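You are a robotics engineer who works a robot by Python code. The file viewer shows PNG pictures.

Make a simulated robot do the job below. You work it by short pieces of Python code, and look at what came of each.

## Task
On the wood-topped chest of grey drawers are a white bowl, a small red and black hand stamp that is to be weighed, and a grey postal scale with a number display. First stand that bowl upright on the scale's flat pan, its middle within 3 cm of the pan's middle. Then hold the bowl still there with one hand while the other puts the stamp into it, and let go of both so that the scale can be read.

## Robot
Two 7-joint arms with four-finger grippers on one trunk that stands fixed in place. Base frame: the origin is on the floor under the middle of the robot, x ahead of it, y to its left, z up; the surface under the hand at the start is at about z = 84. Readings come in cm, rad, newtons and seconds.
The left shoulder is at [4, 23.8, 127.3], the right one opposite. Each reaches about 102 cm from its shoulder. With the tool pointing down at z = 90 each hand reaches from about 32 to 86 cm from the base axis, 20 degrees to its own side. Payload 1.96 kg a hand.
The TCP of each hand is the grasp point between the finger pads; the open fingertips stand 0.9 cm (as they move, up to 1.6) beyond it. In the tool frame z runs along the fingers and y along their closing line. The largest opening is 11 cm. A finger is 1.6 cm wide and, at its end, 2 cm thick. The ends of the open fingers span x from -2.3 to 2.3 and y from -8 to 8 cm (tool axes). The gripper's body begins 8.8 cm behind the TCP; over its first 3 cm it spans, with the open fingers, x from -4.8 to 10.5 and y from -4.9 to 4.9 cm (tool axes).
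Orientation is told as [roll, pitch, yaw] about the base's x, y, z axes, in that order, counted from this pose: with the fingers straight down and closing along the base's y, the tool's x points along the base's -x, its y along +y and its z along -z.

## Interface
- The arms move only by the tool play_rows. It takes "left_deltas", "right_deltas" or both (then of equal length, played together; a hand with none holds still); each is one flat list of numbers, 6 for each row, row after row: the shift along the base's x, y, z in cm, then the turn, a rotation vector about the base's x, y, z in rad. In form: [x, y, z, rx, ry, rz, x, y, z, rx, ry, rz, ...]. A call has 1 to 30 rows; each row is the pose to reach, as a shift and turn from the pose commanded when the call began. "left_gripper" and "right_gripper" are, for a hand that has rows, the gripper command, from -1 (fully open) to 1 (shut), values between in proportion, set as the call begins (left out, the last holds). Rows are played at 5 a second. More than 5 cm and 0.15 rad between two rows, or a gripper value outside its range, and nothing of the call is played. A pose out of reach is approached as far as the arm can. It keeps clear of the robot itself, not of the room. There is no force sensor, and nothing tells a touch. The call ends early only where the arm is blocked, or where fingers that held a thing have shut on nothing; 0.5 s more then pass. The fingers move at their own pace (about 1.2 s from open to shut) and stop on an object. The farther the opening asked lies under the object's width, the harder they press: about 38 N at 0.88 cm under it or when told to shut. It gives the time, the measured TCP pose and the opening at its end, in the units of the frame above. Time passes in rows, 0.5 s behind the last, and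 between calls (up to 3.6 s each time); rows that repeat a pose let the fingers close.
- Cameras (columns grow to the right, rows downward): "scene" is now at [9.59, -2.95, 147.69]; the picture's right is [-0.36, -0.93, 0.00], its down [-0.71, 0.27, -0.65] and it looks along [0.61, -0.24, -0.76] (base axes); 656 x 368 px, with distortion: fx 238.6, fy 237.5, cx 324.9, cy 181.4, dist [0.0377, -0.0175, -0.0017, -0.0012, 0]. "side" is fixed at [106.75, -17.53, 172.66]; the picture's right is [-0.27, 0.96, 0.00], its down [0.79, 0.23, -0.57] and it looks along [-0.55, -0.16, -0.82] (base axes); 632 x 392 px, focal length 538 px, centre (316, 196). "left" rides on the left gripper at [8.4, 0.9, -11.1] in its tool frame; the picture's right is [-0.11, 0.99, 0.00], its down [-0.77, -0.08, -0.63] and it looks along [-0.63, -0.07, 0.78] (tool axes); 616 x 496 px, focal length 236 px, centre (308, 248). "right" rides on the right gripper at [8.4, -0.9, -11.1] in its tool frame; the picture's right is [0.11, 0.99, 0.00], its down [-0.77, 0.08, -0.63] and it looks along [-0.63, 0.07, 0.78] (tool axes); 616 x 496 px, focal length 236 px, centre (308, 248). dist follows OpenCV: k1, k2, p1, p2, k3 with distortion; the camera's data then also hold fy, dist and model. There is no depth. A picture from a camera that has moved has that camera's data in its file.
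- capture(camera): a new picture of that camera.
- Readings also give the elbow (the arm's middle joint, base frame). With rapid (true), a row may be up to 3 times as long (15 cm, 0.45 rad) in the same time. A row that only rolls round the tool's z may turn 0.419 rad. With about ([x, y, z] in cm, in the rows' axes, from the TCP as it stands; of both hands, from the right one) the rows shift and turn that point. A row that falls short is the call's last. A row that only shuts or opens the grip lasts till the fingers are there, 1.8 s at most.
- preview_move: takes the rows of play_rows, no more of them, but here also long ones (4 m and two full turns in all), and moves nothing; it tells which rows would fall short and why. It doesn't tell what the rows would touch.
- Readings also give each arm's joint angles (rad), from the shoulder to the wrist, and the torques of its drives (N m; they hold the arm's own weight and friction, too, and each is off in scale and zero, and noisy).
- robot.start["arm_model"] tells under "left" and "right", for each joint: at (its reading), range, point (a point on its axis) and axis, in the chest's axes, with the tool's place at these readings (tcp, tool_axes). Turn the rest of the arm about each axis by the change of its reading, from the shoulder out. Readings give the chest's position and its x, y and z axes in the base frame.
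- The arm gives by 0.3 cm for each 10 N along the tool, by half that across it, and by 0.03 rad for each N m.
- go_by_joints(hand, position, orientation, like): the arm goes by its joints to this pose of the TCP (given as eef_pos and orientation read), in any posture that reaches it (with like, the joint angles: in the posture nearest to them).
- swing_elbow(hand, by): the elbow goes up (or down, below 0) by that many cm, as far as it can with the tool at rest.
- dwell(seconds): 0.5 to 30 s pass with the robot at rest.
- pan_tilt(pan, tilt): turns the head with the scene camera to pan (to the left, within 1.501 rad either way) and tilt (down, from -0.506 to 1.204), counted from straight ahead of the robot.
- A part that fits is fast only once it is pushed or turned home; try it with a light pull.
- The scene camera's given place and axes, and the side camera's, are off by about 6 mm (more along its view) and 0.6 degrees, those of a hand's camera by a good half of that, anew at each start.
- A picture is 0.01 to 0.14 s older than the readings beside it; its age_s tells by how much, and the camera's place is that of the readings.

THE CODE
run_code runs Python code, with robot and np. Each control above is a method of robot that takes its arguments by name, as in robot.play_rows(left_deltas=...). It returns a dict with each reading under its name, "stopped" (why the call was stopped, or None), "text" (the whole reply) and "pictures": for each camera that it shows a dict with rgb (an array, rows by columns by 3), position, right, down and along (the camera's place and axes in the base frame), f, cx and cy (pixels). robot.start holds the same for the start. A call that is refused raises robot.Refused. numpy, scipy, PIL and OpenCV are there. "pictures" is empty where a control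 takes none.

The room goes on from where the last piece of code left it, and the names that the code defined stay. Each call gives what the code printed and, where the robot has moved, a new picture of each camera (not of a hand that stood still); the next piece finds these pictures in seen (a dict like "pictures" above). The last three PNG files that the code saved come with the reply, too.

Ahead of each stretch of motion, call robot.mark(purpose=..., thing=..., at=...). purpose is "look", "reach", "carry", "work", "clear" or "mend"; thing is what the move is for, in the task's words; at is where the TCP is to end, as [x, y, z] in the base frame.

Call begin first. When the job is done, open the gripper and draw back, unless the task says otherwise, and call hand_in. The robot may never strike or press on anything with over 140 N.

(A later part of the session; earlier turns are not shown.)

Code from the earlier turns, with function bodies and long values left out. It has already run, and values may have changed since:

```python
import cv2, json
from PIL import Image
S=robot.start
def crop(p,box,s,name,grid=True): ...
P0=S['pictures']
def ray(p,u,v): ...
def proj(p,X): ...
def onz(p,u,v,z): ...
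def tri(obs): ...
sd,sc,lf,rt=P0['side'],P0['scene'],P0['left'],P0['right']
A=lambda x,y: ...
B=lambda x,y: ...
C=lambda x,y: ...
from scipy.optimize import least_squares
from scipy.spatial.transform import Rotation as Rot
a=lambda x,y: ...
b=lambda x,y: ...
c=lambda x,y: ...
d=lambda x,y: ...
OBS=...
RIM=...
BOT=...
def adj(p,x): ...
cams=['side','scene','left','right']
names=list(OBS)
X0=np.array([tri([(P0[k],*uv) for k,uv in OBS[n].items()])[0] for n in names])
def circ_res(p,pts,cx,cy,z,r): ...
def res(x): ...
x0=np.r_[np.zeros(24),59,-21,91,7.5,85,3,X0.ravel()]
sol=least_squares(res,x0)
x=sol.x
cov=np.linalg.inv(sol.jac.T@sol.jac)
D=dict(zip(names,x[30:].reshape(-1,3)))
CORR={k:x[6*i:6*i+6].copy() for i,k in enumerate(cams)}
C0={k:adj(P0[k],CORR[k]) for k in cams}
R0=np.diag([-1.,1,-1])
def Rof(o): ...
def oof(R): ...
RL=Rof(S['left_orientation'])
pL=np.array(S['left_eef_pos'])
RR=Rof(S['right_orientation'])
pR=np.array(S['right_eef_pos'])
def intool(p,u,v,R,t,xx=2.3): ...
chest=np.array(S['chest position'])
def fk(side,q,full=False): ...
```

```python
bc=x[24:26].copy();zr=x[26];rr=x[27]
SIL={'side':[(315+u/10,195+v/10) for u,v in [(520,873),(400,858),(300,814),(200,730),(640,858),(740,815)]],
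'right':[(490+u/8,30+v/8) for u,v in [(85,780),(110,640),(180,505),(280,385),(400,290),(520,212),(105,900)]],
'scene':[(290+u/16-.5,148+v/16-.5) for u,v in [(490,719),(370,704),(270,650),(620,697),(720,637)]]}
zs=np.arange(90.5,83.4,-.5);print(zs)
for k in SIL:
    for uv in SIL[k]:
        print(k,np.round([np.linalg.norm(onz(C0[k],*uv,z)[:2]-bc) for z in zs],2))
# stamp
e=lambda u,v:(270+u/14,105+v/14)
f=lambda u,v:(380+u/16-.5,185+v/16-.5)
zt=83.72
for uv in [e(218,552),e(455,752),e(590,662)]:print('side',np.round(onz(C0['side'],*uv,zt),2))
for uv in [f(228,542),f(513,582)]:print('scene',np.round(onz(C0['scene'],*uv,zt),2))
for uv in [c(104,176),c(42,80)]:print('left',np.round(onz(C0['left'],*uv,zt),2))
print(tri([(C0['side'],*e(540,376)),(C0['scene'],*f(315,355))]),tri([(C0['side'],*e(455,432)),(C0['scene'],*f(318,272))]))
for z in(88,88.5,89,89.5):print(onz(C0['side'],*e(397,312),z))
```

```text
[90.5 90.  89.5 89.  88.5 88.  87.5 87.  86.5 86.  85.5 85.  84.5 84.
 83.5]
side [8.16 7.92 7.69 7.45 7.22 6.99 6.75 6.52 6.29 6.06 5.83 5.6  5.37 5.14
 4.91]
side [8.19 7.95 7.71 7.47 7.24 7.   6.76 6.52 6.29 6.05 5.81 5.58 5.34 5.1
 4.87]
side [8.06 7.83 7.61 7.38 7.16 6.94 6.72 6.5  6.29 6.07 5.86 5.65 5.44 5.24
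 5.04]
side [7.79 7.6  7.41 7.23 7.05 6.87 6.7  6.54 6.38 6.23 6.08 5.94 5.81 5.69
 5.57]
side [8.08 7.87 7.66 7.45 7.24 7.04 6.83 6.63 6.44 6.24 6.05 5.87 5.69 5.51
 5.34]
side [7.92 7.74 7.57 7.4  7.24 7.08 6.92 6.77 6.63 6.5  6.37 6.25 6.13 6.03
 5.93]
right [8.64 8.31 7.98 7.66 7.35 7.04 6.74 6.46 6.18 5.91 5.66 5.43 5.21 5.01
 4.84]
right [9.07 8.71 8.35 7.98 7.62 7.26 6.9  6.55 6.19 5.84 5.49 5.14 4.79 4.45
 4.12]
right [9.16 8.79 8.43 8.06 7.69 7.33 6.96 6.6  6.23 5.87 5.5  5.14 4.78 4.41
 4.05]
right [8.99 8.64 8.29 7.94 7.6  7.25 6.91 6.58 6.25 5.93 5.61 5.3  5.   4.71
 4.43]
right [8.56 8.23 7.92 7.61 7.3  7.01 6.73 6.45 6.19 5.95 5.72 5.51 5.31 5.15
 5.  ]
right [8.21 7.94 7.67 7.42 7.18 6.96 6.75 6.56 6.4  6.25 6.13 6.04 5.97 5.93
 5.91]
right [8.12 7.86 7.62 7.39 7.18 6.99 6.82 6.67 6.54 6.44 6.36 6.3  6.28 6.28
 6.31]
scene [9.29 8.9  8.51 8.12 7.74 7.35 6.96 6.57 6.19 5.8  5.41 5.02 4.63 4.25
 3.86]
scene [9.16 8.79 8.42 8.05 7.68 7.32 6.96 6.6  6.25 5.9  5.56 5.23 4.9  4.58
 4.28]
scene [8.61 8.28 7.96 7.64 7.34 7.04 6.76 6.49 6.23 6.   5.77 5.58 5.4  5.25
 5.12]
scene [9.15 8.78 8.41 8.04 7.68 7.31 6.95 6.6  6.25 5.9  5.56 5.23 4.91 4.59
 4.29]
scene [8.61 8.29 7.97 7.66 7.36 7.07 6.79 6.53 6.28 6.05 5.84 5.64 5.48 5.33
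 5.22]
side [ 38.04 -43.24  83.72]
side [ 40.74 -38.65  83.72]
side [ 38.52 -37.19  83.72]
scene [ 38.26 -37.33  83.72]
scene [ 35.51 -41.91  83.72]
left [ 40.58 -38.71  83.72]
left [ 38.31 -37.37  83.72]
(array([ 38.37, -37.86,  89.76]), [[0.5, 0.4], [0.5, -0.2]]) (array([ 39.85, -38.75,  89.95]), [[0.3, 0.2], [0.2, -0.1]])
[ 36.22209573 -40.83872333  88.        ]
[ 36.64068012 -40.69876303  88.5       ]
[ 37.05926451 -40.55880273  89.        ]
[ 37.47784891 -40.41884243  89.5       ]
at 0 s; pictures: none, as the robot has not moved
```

```python
from scipy.optimize import minimize
PM=np.mean([D[n] for n in names if 'pan' in n],0)
def Rtool(yaw,th,up):
    # fingers point along yaw, tilted th from straight down; up: camera on top
    y_,t_=np.radians(yaw),np.radians(th)
    h=np.array([np.cos(y_),np.sin(y_),0]);z=h*np.sin(t_)-np.array([0,0,1])*np.cos(t_)
    xx=h*np.cos(t_)+np.array([0,0,1])*np.sin(t_)
    if not up: xx=-xx
    return np.stack([xx,np.cross(z,xx),z],1)
def maxreach(yaw,th,z,marg=0.02):
    R=Rtool(yaw,th,True);h=np.array([np.cos(np.radians(yaw)),np.sin(np.radians(yaw)),0])
    rg=np.array(S['arm_model']['left']['range'])
    def con(v):
        q=np.r_[v[:4],0,0,0];w=fk('left',q,True)[2][5]
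        return w+22.8*R[:,2]-(np.r_[PM[:2],z]-v[4]*h)
    r=minimize(lambda v:v[4],[1.3,-.35,-1.5,.6,5],constraints={'type':'eq','fun':con},bounds=[(l+marg,u-marg) for l,u in rg[:4]]+[(-10,30)],method='SLSQP')
    return np.round(r.x,2)
for th in(35,40,45,50,55,60,65,70,75):
    print(th,[maxreach(yaw,th,96)[4] for yaw in(-40,-45,-50,-55)],maxreach(-48,th,96))
def delta(p0,R0_,p1,R1): return np.r_[np.array(p1)-p0,Rot.from_matrix(R1@R0_.T).as_rotvec()]
hd=np.array([np.cos(np.radians(-48)),np.sin(np.radians(-48)),0])
for th,up,aa in[(45,False,10),(45,False,8),(65,False,6),(65,False,4)]:
    r=robot.preview_move(left_deltas=delta(pL,RL,np.r_[PM[:2],96]-aa*hd,Rtool(-48,th,up)).tolist());print(th,up,aa,r['text'])
print(r.keys())
print(tri([(C0['side'],84,258),(C0['scene'],368,28)]))
```

```text
35 [np.float64(11.81), np.float64(11.3), np.float64(11.11), np.float64(11.25)] [ 1.36 -0.38 -1.57  0.61 11.15]
40 [np.float64(10.39), np.float64(9.88), np.float64(9.7), np.float64(9.85)] [ 1.34 -0.38 -1.57  0.61  9.74]
45 [np.float64(9.12), np.float64(8.61), np.float64(8.44), np.float64(8.6)] [ 1.32 -0.38 -1.57  0.6   8.47]
50 [np.float64(8.01), np.float64(7.51), np.float64(7.35), np.float64(7.52)] [ 1.3  -0.38 -1.57  0.59  7.37]
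55 [np.float64(7.08), np.float64(6.58), np.float64(6.43), np.float64(6.62)] [ 1.27 -0.38 -1.57  0.58  6.45]
60 [np.float64(6.33), np.float64(5.85), np.float64(5.71), np.float64(5.92)] [ 1.25 -0.38 -1.57  0.57  5.73]
65 [np.float64(5.79), np.float64(5.32), np.float64(5.2), np.float64(5.43)] [ 1.22 -0.38 -1.57  0.56  5.21]
70 [np.float64(5.47), np.float64(5.0), np.float64(4.9), np.float64(5.16)] [ 1.19 -0.38 -1.57  0.54  4.9 ]
75 [np.float64(5.36), np.float64(4.91), np.float64(4.83), np.float64(5.12)] [ 1.16 -0.38 -1.57  0.53  4.82]
45 False 10 every row is in reach
45 False 8 left hand would fall short: row 1 (row 1: the arm would meet the robot's body; short by 1.2 cm and 0.035 rad; no clear posture reaches the last pose from here)
65 False 6 every row is in reach
65 False 4 left hand would fall short: row 1 (row 1: the arm would meet the robot's body; short by 2.0 cm and 0.07 rad; no clear posture reaches the last pose from here)
dict_keys(['stopped', 'text', 'left hand would fall short', 'pictures'])
(array([ 87.68, -49.01, 119.95]), [[-0.4, -0.4], [-0.2, 0.1]])
at 0 s; pictures: scene, side
```

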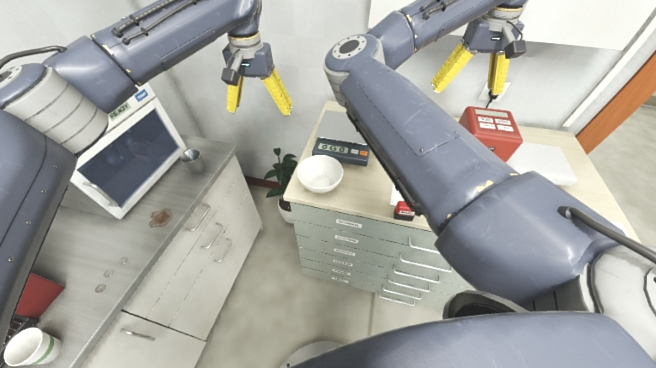

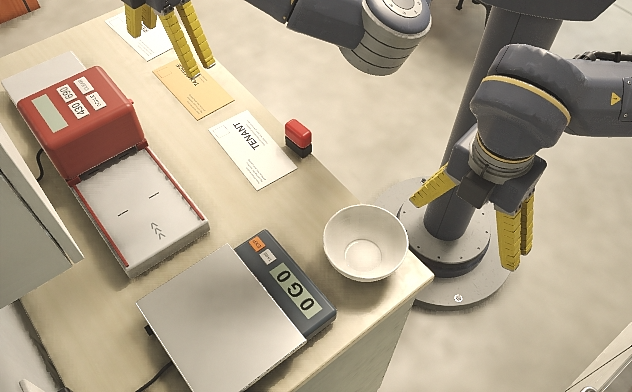

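```python
def az(a_): return np.array([np.cos(np.radians(a_)),np.sin(np.radians(a_)),0.])
Z=np.array([0,0,1.])
def Rrim(a_,al,be=0):
    er=az(a_);et=az(a_-90);al=np.radians(al)
    z=-(er*np.sin(al)+Z*np.cos(al));R=np.stack([et,np.cross(z,et),z],1)
    return R@Rot.from_rotvec([0,np.radians(be),0]).as_matrix()
ST=np.array([38.0,-40.3,90.0]);sy=-120.6
def prev(L=None,Rr=None,st=None):
    st=st or cur
    kw={}
    for nm,W in(('left',L),('right',Rr)):
        if W: kw[nm+'_deltas']=np.concatenate([delta(*st[nm],p,R) for p,R in W]).tolist()
    return robot.preview_move(**kw)['text']
cur={'left':(pL,RL),'right':(pR,RR)}
for up in(True,False):
  for th in(62,68):
    for aa in(6.5,6,5.5,5,4):
        Rp=Rtool(sy,th,up);g=ST-2.4*az(sy)
        W=[(g-8*Rp[:,2]+3*Z,Rp),(g,Rp),(g+8*Z,Rp),(np.r_[PM[:2],104]-(aa+1)*az(-48),Rtool(-48,th,up)),(np.r_[PM[:2],96.7]-aa*az(-48),Rtool(-48,th,up))]
        print(up,th,aa,prev(W))
for a_,be in[(-120,0),(-110,0),(-100,0),(-100,-8),(-90,-10)]:
    Bp=np.r_[PM[:2],94.1]-2*az(-48)+6.95*az(a_)
    g=np.r_[bc,89.3]+6.95*az(-116)
    W=[(g+10*Z,Rrim(-116,17,be)),(g,Rrim(-116,17,be)),(g+9*Z,Rrim(-116,17,be)),(Bp+4*Z,Rrim(a_,17,be)),(Bp,Rrim(a_,17,be))]
    print(a_,be,np.round(Bp-22.8*Rrim(a_,17,be)[:,2],1),prev(None,W))
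```

```text
True 62 6.5 left hand would fall short: row 4, 5 (row 4: joint 2, 5 at its end (1 is at the shoulder); short by 2.4 cm and 0.087 rad; another posture of the arm reaches the last pose)
True 62 6 left hand would fall short: row 4, 5 (row 4: joint 2, 5 at its end (1 is at the shoulder); short by 2.4 cm and 0.087 rad; another posture of the arm reaches the last pose)
True 62 5.5 left hand would fall short: row 4, 5 (row 4: joint 2, 5 at its end (1 is at the shoulder); short by 3.1 cm and 0.105 rad; another posture of the arm reaches the last pose)
True 62 5 left hand would fall short: row 4, 5 (row 4: joint 2, 5 at its end (1 is at the shoulder); short by 3.4 cm and 0.122 rad; no clear posture reaches the last pose from here)
True 62 4 left hand would fall short: row 4, 5 (row 4: joint 2, 5 at its end (1 is at the shoulder); short by 3.8 cm and 0.14 rad; no clear posture reaches the last pose from here)
True 68 6.5 every row is in reach
True 68 6 every row is in reach
True 68 5.5 left hand would fall short: row 4, 5 (row 4: joint 2, 5 at its end (1 is at the shoulder); short by 0.6 cm and 0.035 rad; another posture of the arm reaches the last pose)
True 68 5 left hand would fall short: row 4, 5 (row 4: joint 2, 5 at its end (1 is at the shoulder); short by 0.8 cm and 0.035 rad; another posture of the arm reaches the last pose)
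True 68 4 left hand would fall short: row 4, 5 (row 4: joint 2, 5 at its end (1 is at the shoulder); short by 1.4 cm and 0.052 rad; no clear posture reaches the last pose from here)
False 62 6.5 every row is in reach
False 62 6 every row is in reach
False 62 5.5 every row is in reach
False 62 5 left hand would fall short: row 5 (row 5: the arm would meet the robot's body; short by 1.3 cm and 0.0 rad; no clear posture reaches the last pose from here)
False 62 4 left hand would fall short: row 5 (row 5: the arm would meet the robot's body; short by 3.8 cm and 0.0 rad; no clear posture reaches the last pose from here)
False 68 6.5 every row is in reach
False 68 6 every row is in reach
False 68 5.5 every row is in reach
False 68 5 every row is in reach
False 68 4 left hand would fall short: row 5 (row 5: the arm would meet the robot's body; short by 2.4 cm and 0.0 rad; no clear posture reaches the last pose from here)
-120 0 [ 72.2 -51.1 115.9] every row is in reach
-110 0 [ 74.3 -52.1 115.9] every row is in reach
-100 0 [ 76.6 -52.7 115.9] every row is in reach
-100 -8 [ 73.5 -52.1 115.7] every row is in reach
-90 -10 [ 75.  -52.8 115.6] every row is in reach
at 0 s; pictures: scene, side
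```

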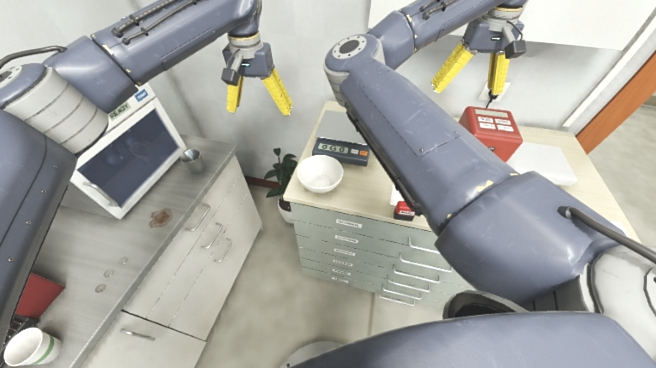

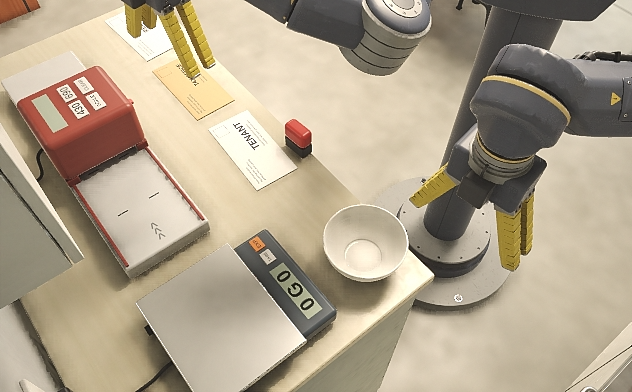

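```python
def ik(side,p,R,q0,marg=.01,it=60):
    rg=np.array(S['arm_model'][side]['range']);q0=np.clip(np.array(q0,float),rg[:,0]+marg+1e-6,rg[:,1]-marg-1e-6)
    def r(q):
        pp,Rr_=fk(side,q);return np.r_[pp-p,20*Rot.from_matrix(Rr_@R.T).as_rotvec(),.15*(q-q0)]
    s=least_squares(r,q0,bounds=(rg[:,0]+marg,rg[:,1]-marg),max_nfev=it);return s.x,np.linalg.norm(s.fun[:6])
def track(side,W,q0,st,n=8):
    q=np.array(q0);p0,R_=st
    for p,R in W:
        rv=Rot.from_matrix(R@R_.T).as_rotvec();mx=0
        for t in np.linspace(0,1,n+1)[1:]:
            q,er=ik(side,p0+(p-p0)*t,Rot.from_rotvec(rv*t).as_matrix()@R_,q);mx=max(mx,er)
        print('  ',np.round(q,2),round(mx,2),'elbow',np.round(fk(side,q,True)[2][3]));p0,R_=p,R
    return q
for up,th in[(False,65),(True,68)]:
    aa=5.8;a_=-110
    Rp=Rtool(sy,th,up);g=ST-2.4*az(sy)
    WL=[(g-8*Rp[:,2]+3*Z,Rp),(g,Rp),(g+8*Z,Rp),(np.r_[PM[:2],104]-(aa+1)*az(-48),Rtool(-48,th,up)),(np.r_[PM[:2],96.7]-aa*az(-48),Rtool(-48,th,up))]
    Bp=np.r_[PM[:2],94.1]-2*az(-48)+6.95*az(a_);gb=np.r_[bc,89.3]+6.95*az(-116)
    WR=[(gb+10*Z,Rrim(-116,17)),(gb,Rrim(-116,17)),(gb+9*Z,Rrim(-116,17)),(Bp+4*Z,Rrim(a_,17)),(Bp,Rrim(a_,17))]
    print(up,prev([cur['left']]*5+WL,WR+[WR[-1]]*5))
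    track('left',WL,S['left_joint angles'],cur['left'])
track('right',WR,S['right_joint angles'],cur['right'])
```

```text
False every row is in reach
   [ 0.68 -0.23 -0.81  1.35  1.9  -1.7  -0.53] 0.0 elbow [33. 11. 96.]
   [ 0.59 -0.35 -0.83  1.17  1.74 -1.59 -0.71] 0.0 elbow [28.  6. 95.]
   [ 0.67 -0.35 -0.85  1.31  1.79 -1.64 -0.5 ] 0.0 elbow [31.  6. 97.]
   [ 1.   -0.39 -0.78  0.88  0.63 -0.81  0.27] 0.0 elbow [ 39.   5. 108.]
   [ 1.04 -0.39 -1.01  0.65  0.7  -0.51  0.25] 0.0 elbow [ 39.   4. 109.]
True left hand would fall short: row 8, 9, 10 (row 8: the arm would meet the other arm; short by 2.6 cm and 0.0 rad; another posture of the arm reaches the last pose)
   [ 1.   -0.04 -1.35  1.33  2.27 -1.07  2.27] 0.0 elbow [ 42.  19. 104.]
   [ 0.9  -0.19 -1.39  1.15  2.19 -1.03  2.17] 0.0 elbow [ 38.  12. 101.]
   [ 1.02 -0.17 -1.39  1.3   2.18 -0.99  2.34] 0.0 elbow [ 41.  13. 105.]
   [ 0.95 -0.39 -0.65  0.85  0.82 -0.68  2.99] 2.56 elbow [ 38.   5. 106.]
   [ 0.99 -0.39 -0.88  0.63  0.89 -0.43  2.99] 2.42 elbow [ 39.   5. 107.]
   [ 1.33 -0.39  1.44  1.69  0.68  2.85  1.05] 6.49 elbow [ 45. -10. 118.]
   [ 0.68 -0.39  0.74  1.84  1.36  2.85  1.56] 6.4 elbow [32. -9. 97.]
   [ 0.74 -0.39  0.64  1.93  1.3   2.85  1.58] 6.89 elbow [34. -9. 98.]
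   [1.26 0.14 0.92 0.71 1.74 2.32 2.02] 3.69 elbow [ 46. -32. 116.]
   [1.23 0.14 0.96 0.66 1.82 2.19 2.1 ] 0.0 elbow [ 46. -33. 115.]
at 0 s; pictures: scene, side
```

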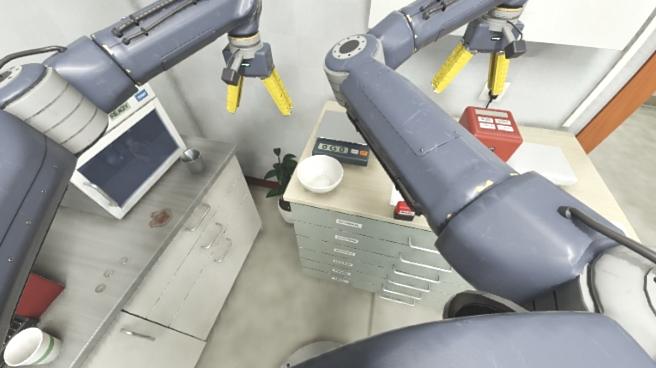

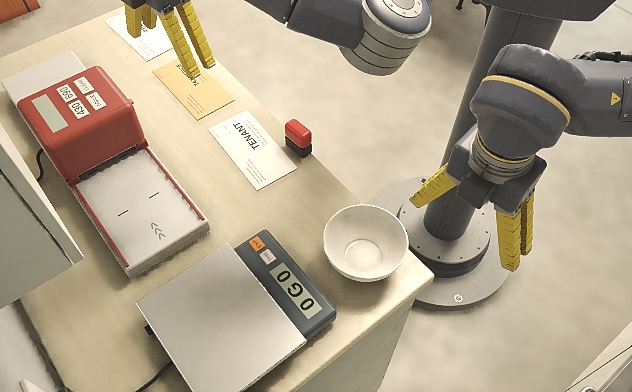

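```python
from scipy.ndimage import gaussian_filter1d
def path(side,W,v=3.5,w=.11,blend=3.,n=None,st=None):
    p0,R_=(st or cur)[side];pts=[np.zeros(6)];s=[0.]
    pp,RRp=p0,R_
    for p,R in W:
        L=max(np.linalg.norm(np.array(p)-pp),np.linalg.norm(Rot.from_matrix(R@RRp.T).as_rotvec())*v/w,1e-3)
        rv=Rot.from_matrix(R@RRp.T).as_rotvec()
        for t in np.linspace(0,1,21)[1:]:
            pts.append(delta(p0,R_,pp+(np.array(p)-pp)*t,Rot.from_rotvec(rv*t).as_matrix()@RRp));s.append(s[-1]+L/20)
        pp,RRp=np.array(p),R
    pts=np.array(pts);s=np.array(s);N=600;ss=np.linspace(0,s[-1],N)
    Q=np.stack([np.interp(ss,s,pts[:,i]) for i in range(6)],1)
    if blend and len(W)>1:
        E=np.r_[2*Q[0]-Q[:0:-1],Q,2*Q[-1]-Q[-2::-1]]
        Q=gaussian_filter1d(E,blend/(s[-1]/N),axis=0)[N-1:2*N-1]
    n=n or int(np.ceil(s[-1]/v))+3
    vel=np.ones(n);k=min(3,n//2)
    for i in range(k): vel[i]=vel[-1-i]=(i+.7)/(k+.7)
    u=np.cumsum(vel)/vel.sum()*s[-1]
    rows=np.stack([np.interp(u,ss,Q[:,i]) for i in range(6)],1);rows[-1]=pts[-1]
    return rows
def show(r):
    for k in('stopped','time_s','left_eef_pos','left_orientation','left_finger_gap','left_joint angles','left_elbow','right_eef_pos','right_orientation','right_finger_gap','right_joint angles','right_joint torques','right_elbow'):
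        if k in r: print(k,r[k])
def play(side,rows,gap=None):
    global last
    kw={side+'_deltas':np.round(np.array(rows),5).ravel().tolist()}
    if gap is not None: kw[side+'_gripper']=float(1-2*gap/11)
    last=robot.play_rows(**kw)
    p0,R_=cur[side];cur[side]=(p0+rows[-1][:3],Rot.from_rotvec(rows[-1][3:]).as_matrix()@R_)
    show(last);print('cmd',np.round(cur[side][0],2),np.round(oof(cur[side][1]),3))
    return last
for a_ in(-116,-105,-95):
    Rg=Rrim(a_,17);gb=np.r_[bc,89.3]+7.05*az(a_)
    rows=path('right',[(gb-13*Rg[:,2],Rg),(gb-6*Rg[:,2],Rg)])
    ext=np.r_[rows,[delta(*cur['right'],gb,Rg),delta(*cur['right'],gb+9*Z,Rg)]]
    print(a_,len(rows),robot.preview_move(right_deltas=ext.ravel().tolist())['text'])
    for q0 in([1.7,-.2,2.0,1.6,0,2.,.9],S['right_joint angles']):
        q,er=ik('right',gb,Rg,q0);print(np.round(q,2),round(er,2),np.round(fk('right',q,True)[2][3]))
```

```text
-116 14 every row is in reach
[ 1.79 -0.39  2.36  1.85  1.4   1.28  1.76] 0.0 [ 45.  -9. 134.]
[ 0.69 -0.39  0.74  1.84  1.36  2.85  1.56] 2.57 [32. -9. 97.]
-105 14 every row is in reach
[ 1.74 -0.39  2.29  1.76  1.29  1.38  1.64] 0.0 [ 46.  -9. 132.]
[ 0.81 -0.39  0.88  1.72  1.23  2.85  1.28] 2.27 [ 36.  -9. 100.]
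-95 14 every row is in reach
[ 1.7  -0.39  2.22  1.67  1.21  1.46  1.53] 0.0 [ 46.  -9. 131.]
[ 0.91 -0.39  0.98  1.62  1.11  2.85  1.06] 1.52 [ 38. -10. 103.]
at 0 s; pictures: scene, side
```

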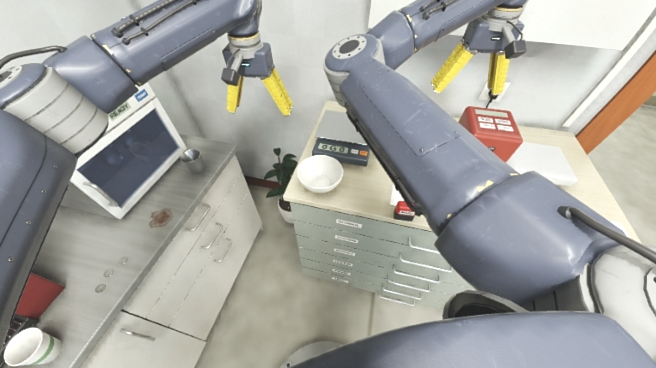

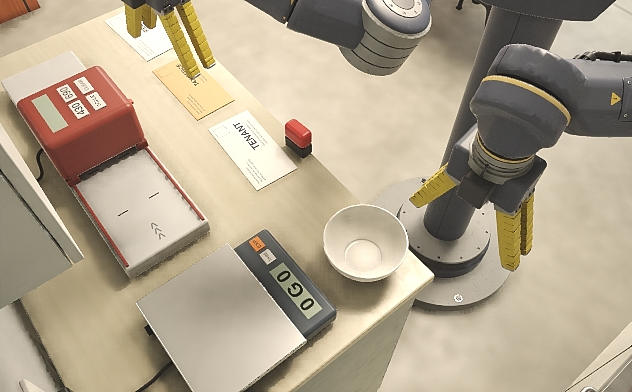

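```python
AZ=-110
Rg=Rrim(AZ,17);gb=np.r_[bc,89.3]+7.05*az(AZ)
robot.mark(purpose='reach',thing='white bowl',at=np.round(gb,1).tolist())
r=play('right',path('right',[(gb-12*Rg[:,2],Rg),(gb-5*Rg[:,2],Rg)],v=3.2),gap=4.0)
```

```text
stopped None
time_s 5.1
left_eef_pos [66.19, -7.9, 113.05]
left_orientation [-0.002, -0.002, -0.456]
left_finger_gap 10.99
left_joint angles [1.595, 0.003, -1.354, 1.117, 2.285, -2.22, 1.442]
left_elbow [48.23, 20.83, 129.37]
right_eef_pos [57.08, -29.2, 94.23]
right_orientation [0.295, -0.004, -0.345]
right_finger_gap 4.1
right_joint angles [1.894, -0.344, 2.375, 1.848, 1.239, 1.283, 1.705]
right_joint torques [30.56, -0.86, -6.7, -3.24, 0.13, 0.65, -0.26]
right_elbow [44.98, -11.11, 138.32]
cmd [ 57.01 -29.18  94.08] [ 0.297  0.    -0.349]
at 5 s; pictures: scene, right, side
```

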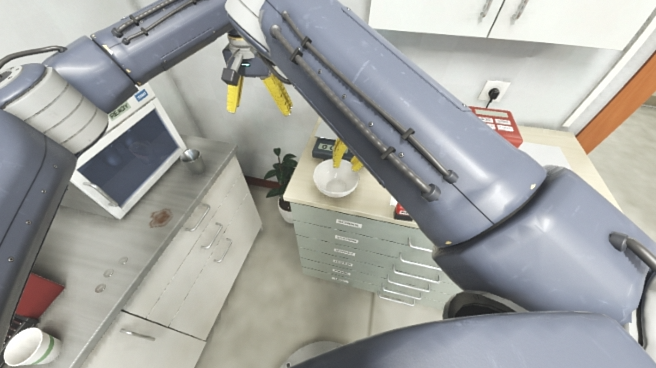

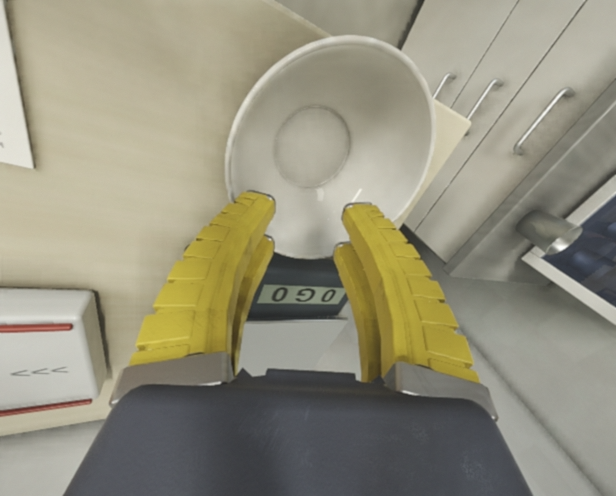

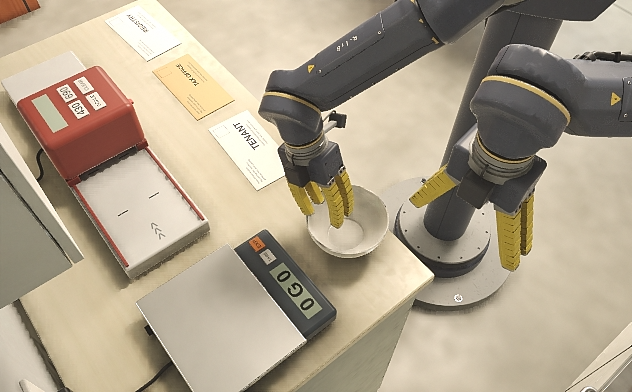

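```python
P1=dict(seen)
cp=robot.capture(camera='side');print(cp['text'][:200])
s2=cp['pictures']['side']
print(np.abs(s2['rgb'].astype(int)-P1['side']['rgb'])[180:265,300:395].mean())
crop(s2,(260,130,410,275),7,'a.png')
crop(P1['right'],(120,20,490,400),3,'b.png')
crop(P1['scene'],(300,125,380,210),12,'c.png')
```

```text
taken
0.8586584107327141
at 5 s; pictures: a.png, b.png, c.png
```

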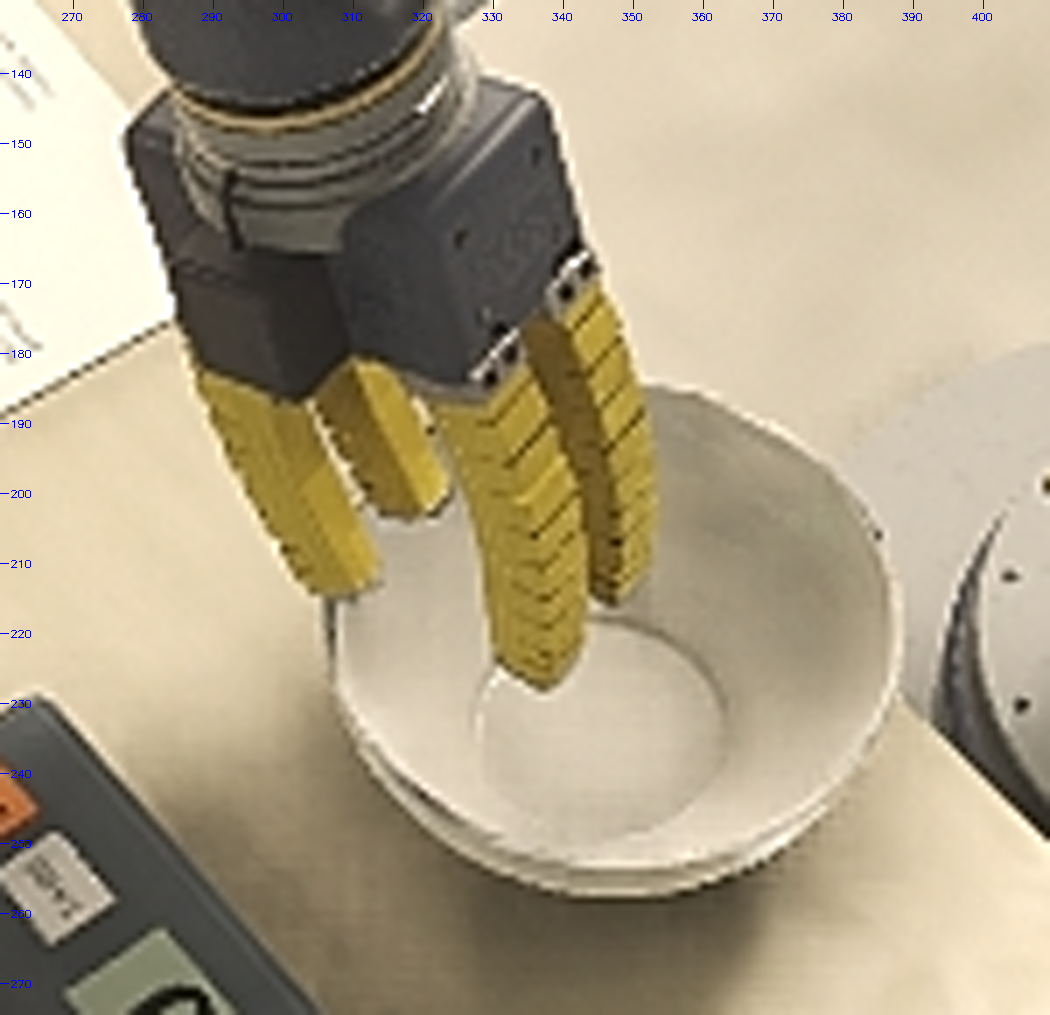

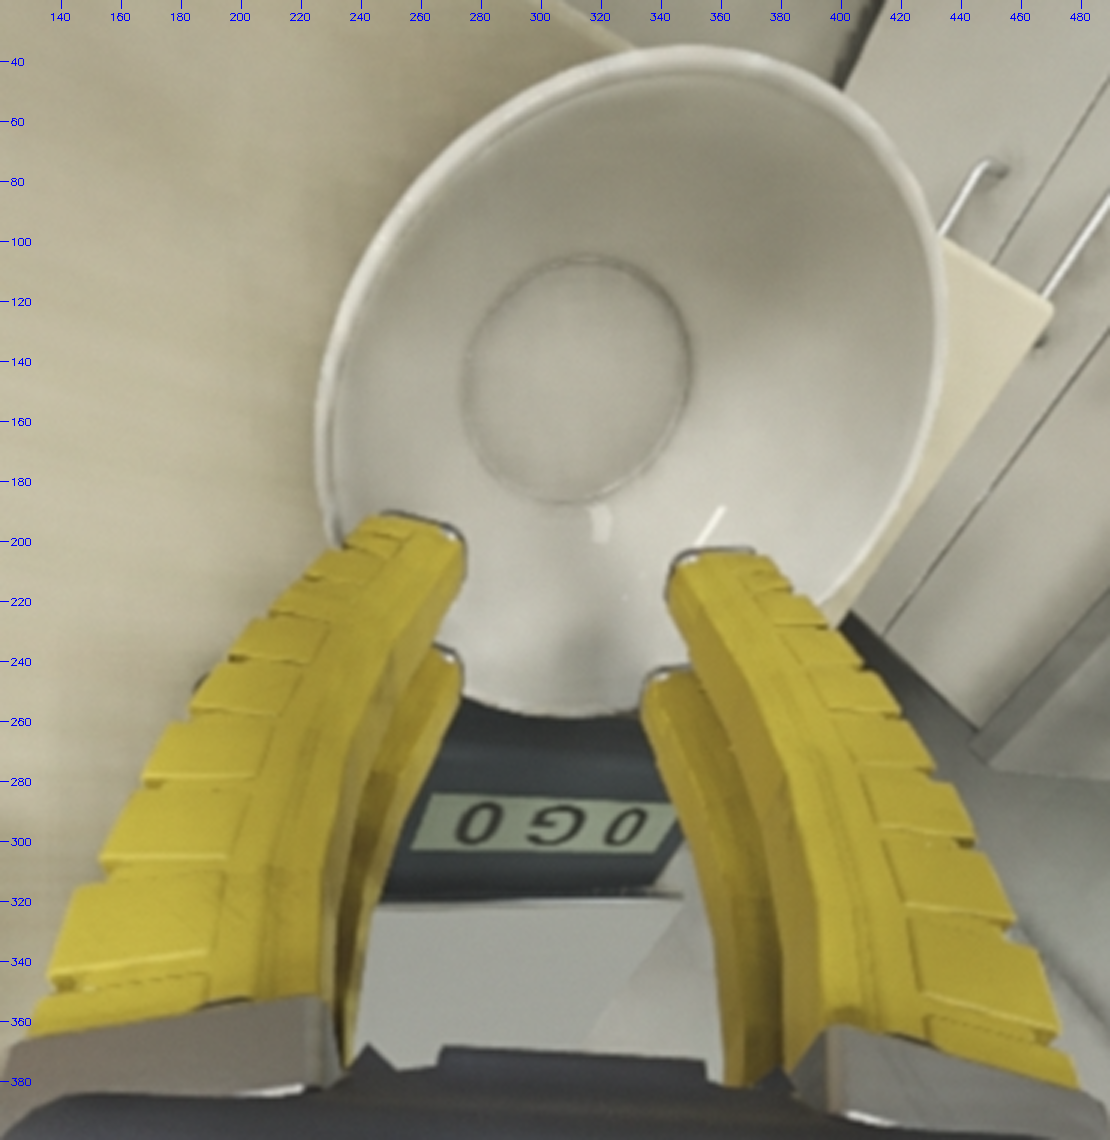

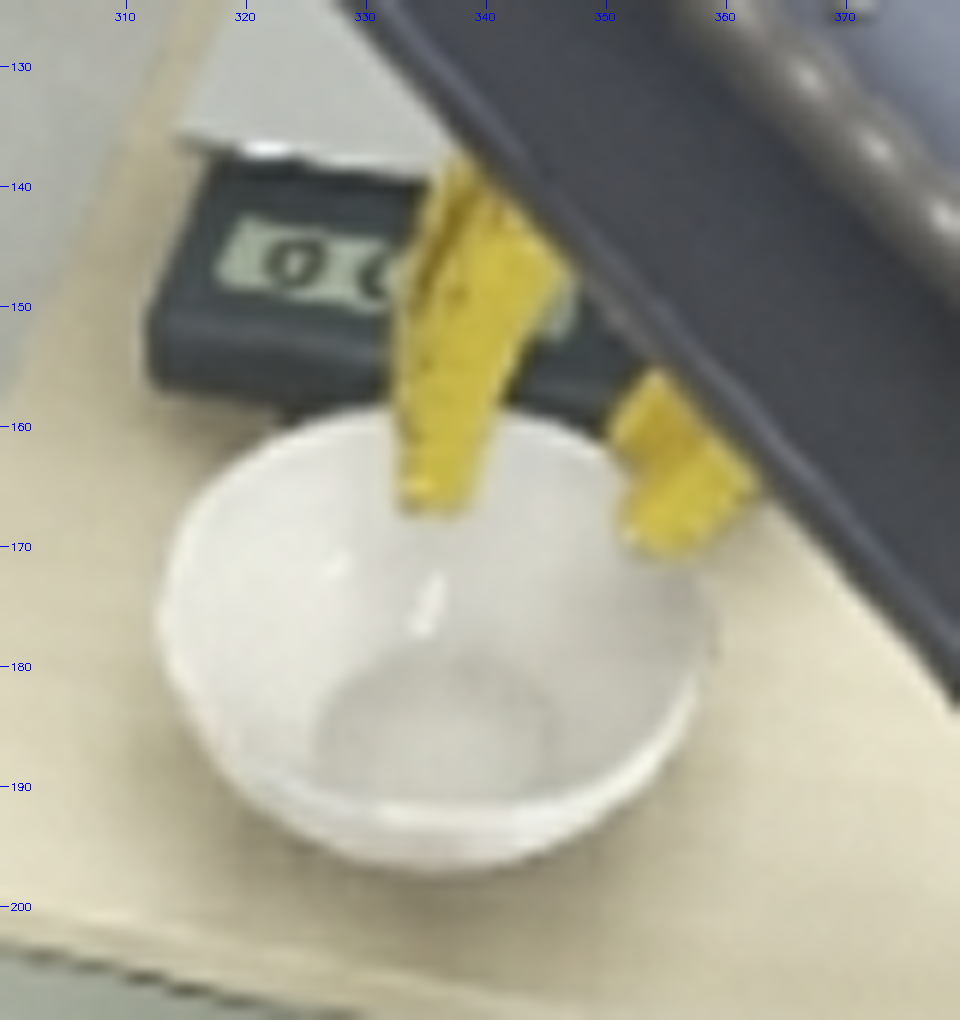

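```python
def adjc(p,x):  # correction in the camera's own frame
    M=np.stack([p['right'],p['down'],p['along']],1)
    return adj(p,np.r_[M@x[:3],M@x[3:6]])
g1=lambda u,v:(260+u/7,130+v/7);g2=lambda u,v:(120+u/3,20+v/3);g3=lambda u,v:(300+u/12-.5,125+v/12-.5)
VIEWS={k:(k,P0[k]) for k in cams};VIEWS['right1']=('right',P1['right'])
OBS['tcorner']['right1']=g2(1054,305);OBS['env2']['right1']=(34.5,168.5);OBS['dispNR']['right1']=g2(431,794);OBS['dispFR']['right1']=g2(410,849);OBS['dispFL']['right1']=g2(655,853);OBS['panFL']['right1']=g2(683,898)
OBS['redN']['right1']=(73,327);OBS['redF']['right1']=(91,401.5)
RIMS=[RIM,{'side':[g1(*q) for q in[(690,395),(790,440),(865,520),(896,630),(865,735),(770,827),(630,864),(500,840),(400,765),(338,650)]],
 'right1':[g2(*q) for q in[(690,55),(560,85),(450,160),(365,280),(325,420),(332,510),(800,80),(890,165),(935,290),(928,420),(880,535),(570,713),(490,700)]],
 'scene':[g3(*q) for q in[(165,610),(205,500),(310,430),(560,432),(712,625),(665,745),(560,803),(440,815),(300,780),(205,705)]]}]
BOTS=[BOT,{'side':[g1(*q) for q in[(620,617),(690,650),(725,720),(480,700)]],'right1':[g2(*q) for q in[(585,258),(660,287),(690,365),(650,462),(565,500),(490,468),(465,390),(505,295)]]}]
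def bundle(xi=None):
    nb=len(RIMS);o=28+2*nb
    def res(x):
        cs={k:adjc(p,x[6*cams.index(cn):6*cams.index(cn)+6]) for k,(cn,p) in VIEWS.items()};r=[]
        for i,k in enumerate(cams):
            s=1 if i<2 else .55
            r+=list(x[6*i:6*i+3]/(.5*s))+list(x[6*i+3:6*i+6]/(.008*s))
        X=x[o:].reshape(-1,3)
        for n,Xi in zip(names,X):
            for k,uv in OBS[n].items(): r+=list((proj(cs[k],Xi)[0]-uv)/.7)
        for j in range(nb):
            for k in RIMS[j]: r+=list(circ_res(cs[k],RIMS[j][k],*x[28+2*j:30+2*j],x[24],x[25])/.9)
            for k in BOTS[j]: r+=list(circ_res(cs[k],BOTS[j][k],*x[28+2*j:30+2*j],x[26],x[27])/.9)
        Dd=dict(zip(names,X))
        for n in('panFR','panBL','panBR'): r.append((Dd[n][2]-Dd['panFL'][2])/.1)
        for n in('tcornerB','env1','env2'): r.append((Dd[n][2]-Dd['tcorner'][2]-(.15 if 'env' in n else 0))/.15)
        return np.array(r)
    x0=np.r_[np.zeros(24),90.5,7.4,84.7,3.5,[59.9,-21.2,57,-25.5,79,-39.3][:2*nb],np.array([D[n] for n in names]).ravel()]
    s=least_squares(res,x0);x=s.x
    print('rms',np.sqrt(np.mean(s.fun**2)),np.abs(s.fun).max());print(np.round(x[:24].reshape(4,6),3));print(np.round(x[24:o],2))
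    return x,dict(zip(names,x[o:].reshape(-1,3)))
xb,D=bundle()
CC={k:xb[6*i:6*i+6] for i,k in enumerate(cams)}
cam=lambda k,P:adjc(P[k],CC[k])
PM=np.mean([D[n] for n in names if 'pan' in n],0);print(PM,D['tcorner'])
Rm=Rof(last['right_orientation']);pm=np.array(last['right_eef_pos'])
for q in[(385,512),(445,524),(465,545),(462,585),(420,635),(385,685),(345,780),(325,880),(320,990),(750,548),(690,552),(668,580),(690,640),(735,700),(785,770),(820,900),(830,1010)]:
    print(q,intool(cam('right',P1),*g2(*q),Rm,pm))
print('tips')
for o_ in[[(cam('right',P1),*g2(415,520)),(cam('scene',P1),*g3(672,556))],[(cam('right',P1),*g2(720,552)),(cam('scene',P1),*g3(430,516))]]:
    X,e_=tri(o_);print(X,e_,np.round(Rm.T@(X-pm),2))
```

```text
rms 0.5641292723203675 2.3531586302123384
[[ 0.225  0.486 -0.643 -0.012  0.003 -0.007]
 [ 0.057  0.178  0.13  -0.006  0.005 -0.   ]
 [-0.294 -0.32   0.357  0.     0.001 -0.002]
 [ 0.209  0.169 -0.104  0.005  0.002 -0.007]]
[ 90.21   7.36  84.39   3.45  59.87 -21.16  56.28 -25.34]
[ 80.40111235 -40.71973908  88.21466299] [59.48602652 -7.73881535 83.28734414]
(385, 512) [ 2.3  -3.45  1.04]
(445, 524) [ 2.3  -2.31  0.82]
(465, 545) [ 2.3  -1.86  0.1 ]
(462, 585) [ 2.3  -1.76 -1.25]
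(420, 635) [ 2.3  -2.2  -2.74]
(385, 685) [ 2.3  -2.47 -3.93]
(345, 780) [ 2.3  -2.57 -5.65]
(325, 880) [ 2.3  -2.45 -6.98]
(320, 990) [ 2.3  -2.2  -8.09]
(750, 548) [2.3  3.53 1.17]
(690, 552) [2.3  2.28 0.74]
(668, 580) [ 2.3   1.73 -0.4 ]
(690, 640) [ 2.3   1.88 -2.19]
(735, 700) [ 2.3   2.33 -3.57]
(785, 770) [ 2.3   2.73 -4.89]
(820, 900) [ 2.3   2.63 -6.8 ]
(830, 1010) [ 2.3   2.39 -7.99]
tips
[ 54.15 -30.9   92.03] [[-3.0, -2.5], [-0.5, -0.4]] [ 2.19 -3.12  1.34]
[ 56.71 -25.14  93.13] [[-0.4, -0.9], [-0.0, -0.2]] [1.73 3.22 2.12]
at 5 s; pictures: none, as the robot has not moved
```

```python
bc=xb[30:32].copy()
AL=20;Rg=Rrim(AZ,AL);gb=np.r_[bc,88.5]+6.87*az(AZ)
rows=path('right',[(gb-5.4*Rg[:,2],Rg),(gb,Rg)],v=1.5,blend=1.1)
print(robot.preview_move(right_deltas=rows.ravel().tolist())['text'])
robot.mark(purpose='reach',thing='white bowl',at=np.round(gb,1).tolist())
r=play('right',rows)
print(r['pictures'].keys())
```

```text
every row is in reach
stopped None
time_s 7.5
left_eef_pos [66.2, -7.91, 113.05]
left_orientation [-0.002, -0.002, -0.456]
left_finger_gap 10.99
left_joint angles [1.595, 0.003, -1.354, 1.117, 2.285, -2.22, 1.442]
left_elbow [48.23, 20.83, 129.37]
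right_eef_pos [53.85, -31.68, 88.51]
right_orientation [0.347, -0.001, -0.348]
right_finger_gap 4.1
right_joint angles [1.81, -0.229, 2.428, 1.871, 1.351, 1.258, 1.522]
right_joint torques [30.29, -1.79, -6.34, -3.21, 0.11, 0.73, -0.27]
right_elbow [46.84, -16.21, 135.28]
cmd [ 53.93 -31.8   88.5 ] [ 0.349  0.    -0.349]
dict_keys([])
at 8 s; pictures: scene, right, side
```

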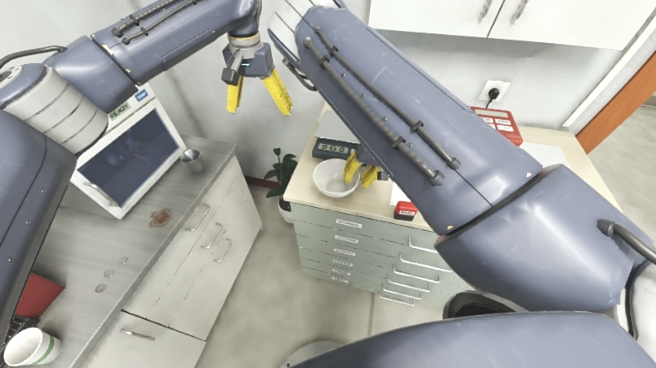

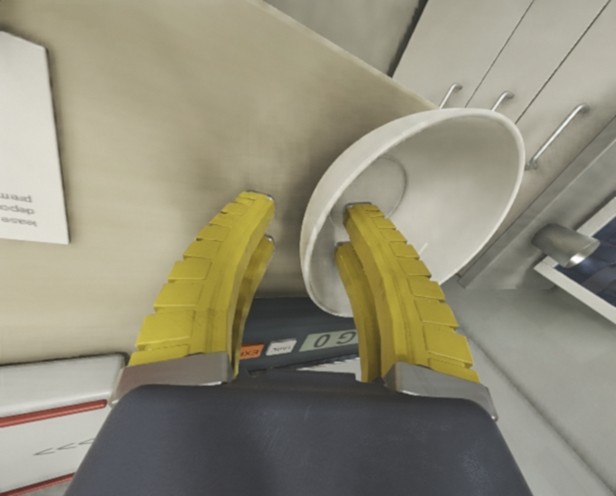

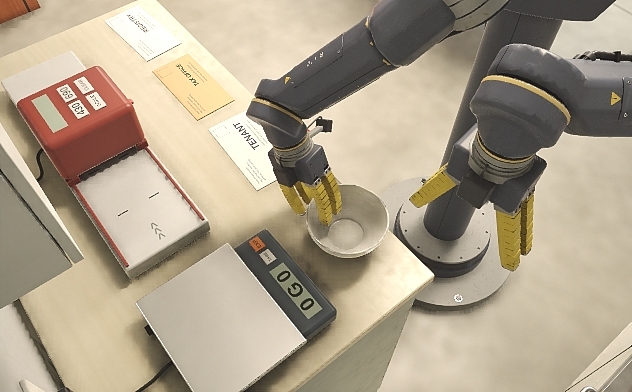

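```python
P2=dict(seen);L2=last
def circ3(c_,r_,n_=Z,N=72):
    n_=np.array(n_,float);n_/=np.linalg.norm(n_);e1=np.cross([0,1,0],n_);e1/=np.linalg.norm(e1);e2=np.cross(n_,e1)
    t=np.linspace(0,2*np.pi,N+1);return np.array(c_)+r_*(np.outer(np.cos(t),e1)+np.outer(np.sin(t),e2))
def over(p,box,s,name,pts):
    crop(p,box,s,name);im=np.array(Image.open(name));off=.5 if 'dist' in p else 0
    for u,v in proj(p,pts): cv2.circle(im,(int((u+off-box[0])*s),int((v+off-box[1])*s)),2,(0,200,0),-1)
    Image.fromarray(im).save(name)
over(cam('right',P2),(220,80,550,370),3.5,'a.png',np.r_[circ3(np.r_[bc,90.21],7.36),circ3(np.r_[bc,84.39],3.45,N=24)])
r=play('right',np.zeros((1,6)),gap=0)
```

```text
stopped None
time_s 8.7
left_eef_pos [66.19, -7.9, 113.05]
left_orientation [-0.002, -0.002, -0.456]
left_finger_gap 10.99
left_joint angles [1.595, 0.003, -1.354, 1.117, 2.285, -2.22, 1.442]
left_elbow [48.23, 20.83, 129.37]
right_eef_pos [53.86, -31.64, 88.56]
right_orientation [0.352, -0.002, -0.351]
right_finger_gap 0.88
right_joint angles [1.812, -0.225, 2.431, 1.871, 1.349, 1.262, 1.517]
right_joint torques [29.96, -0.57, -6.46, -2.12, -0.31, 0.27, -0.24]
right_elbow [46.88, -16.12, 135.45]
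cmd [ 53.93 -31.8   88.5 ] [ 0.349  0.    -0.349]
at 9 s; pictures: scene, right, side, a.png
```

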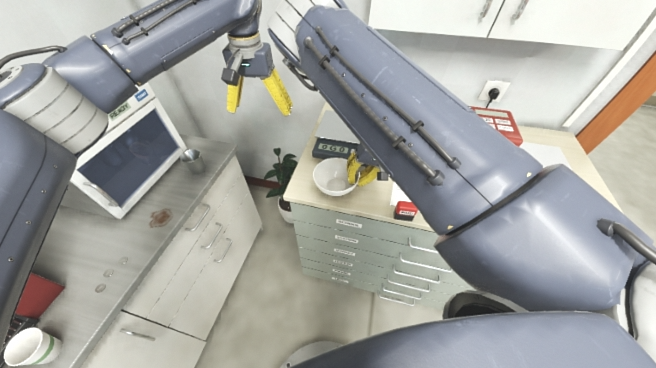

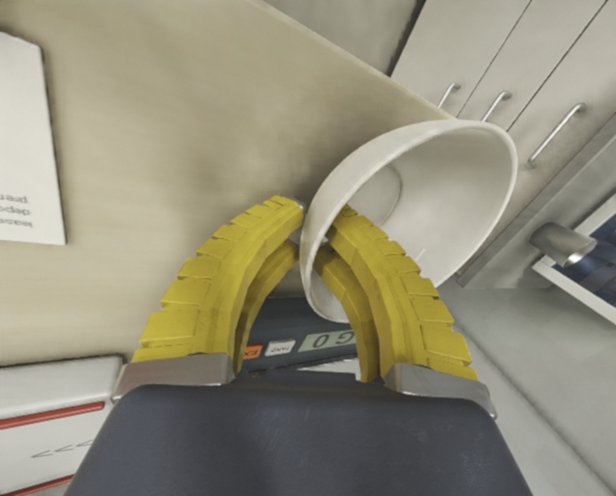

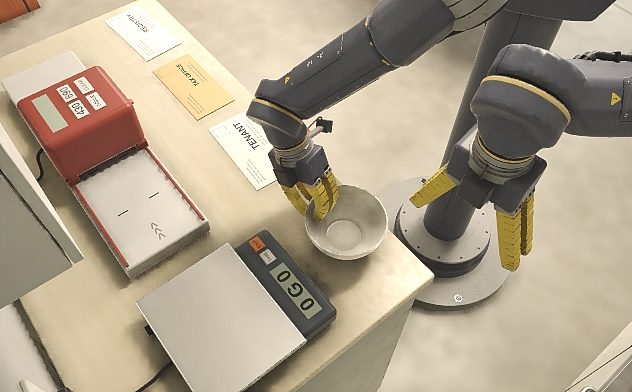

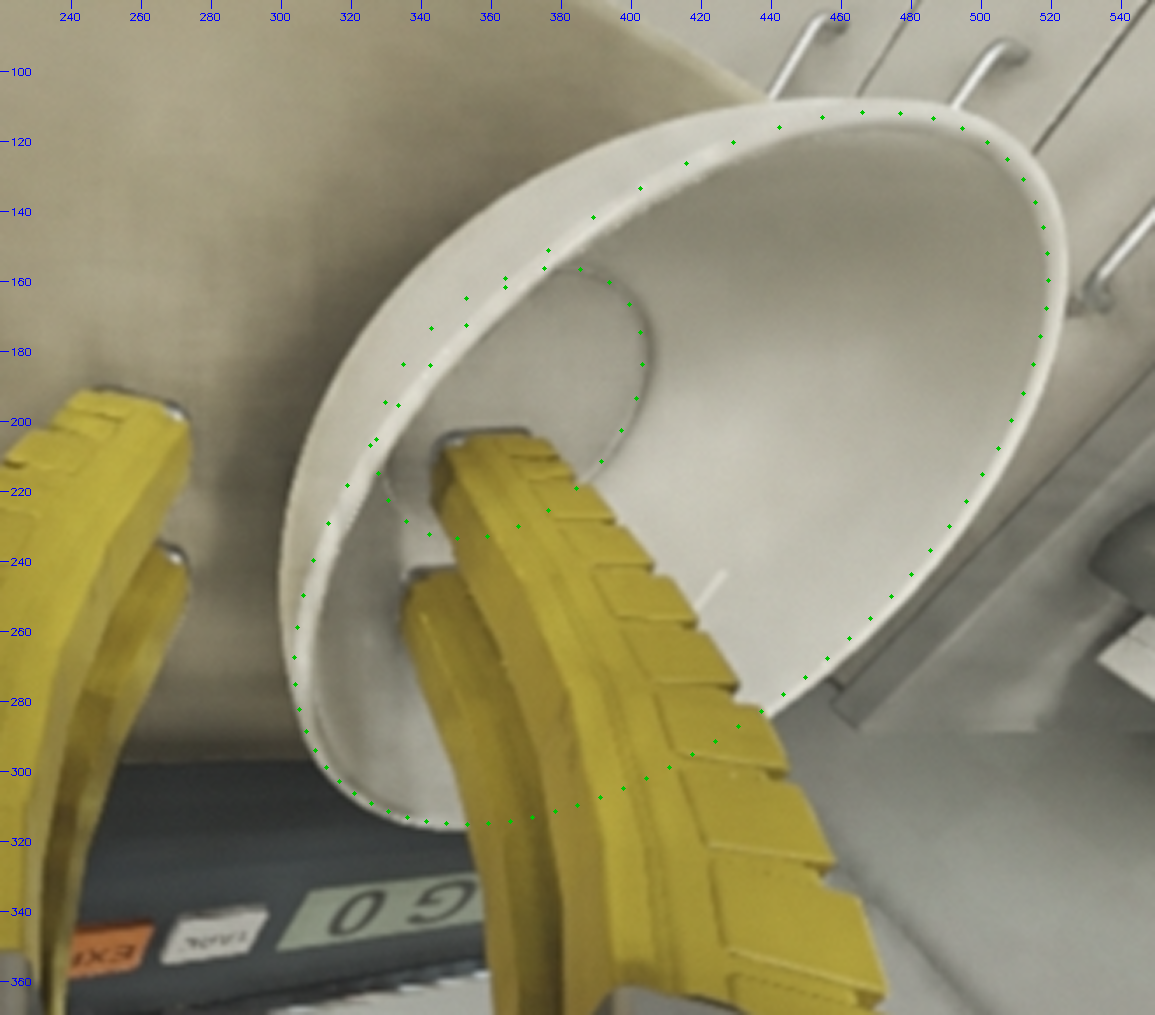

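```python
P3=dict(seen);L3=last
crop(P3['right'],(250,100,540,340),4,'a.png')
crop(P3['side'],(280,165,400,270),9,'b.png')
```

```text
at 9 s; pictures: a.png, b.png
```

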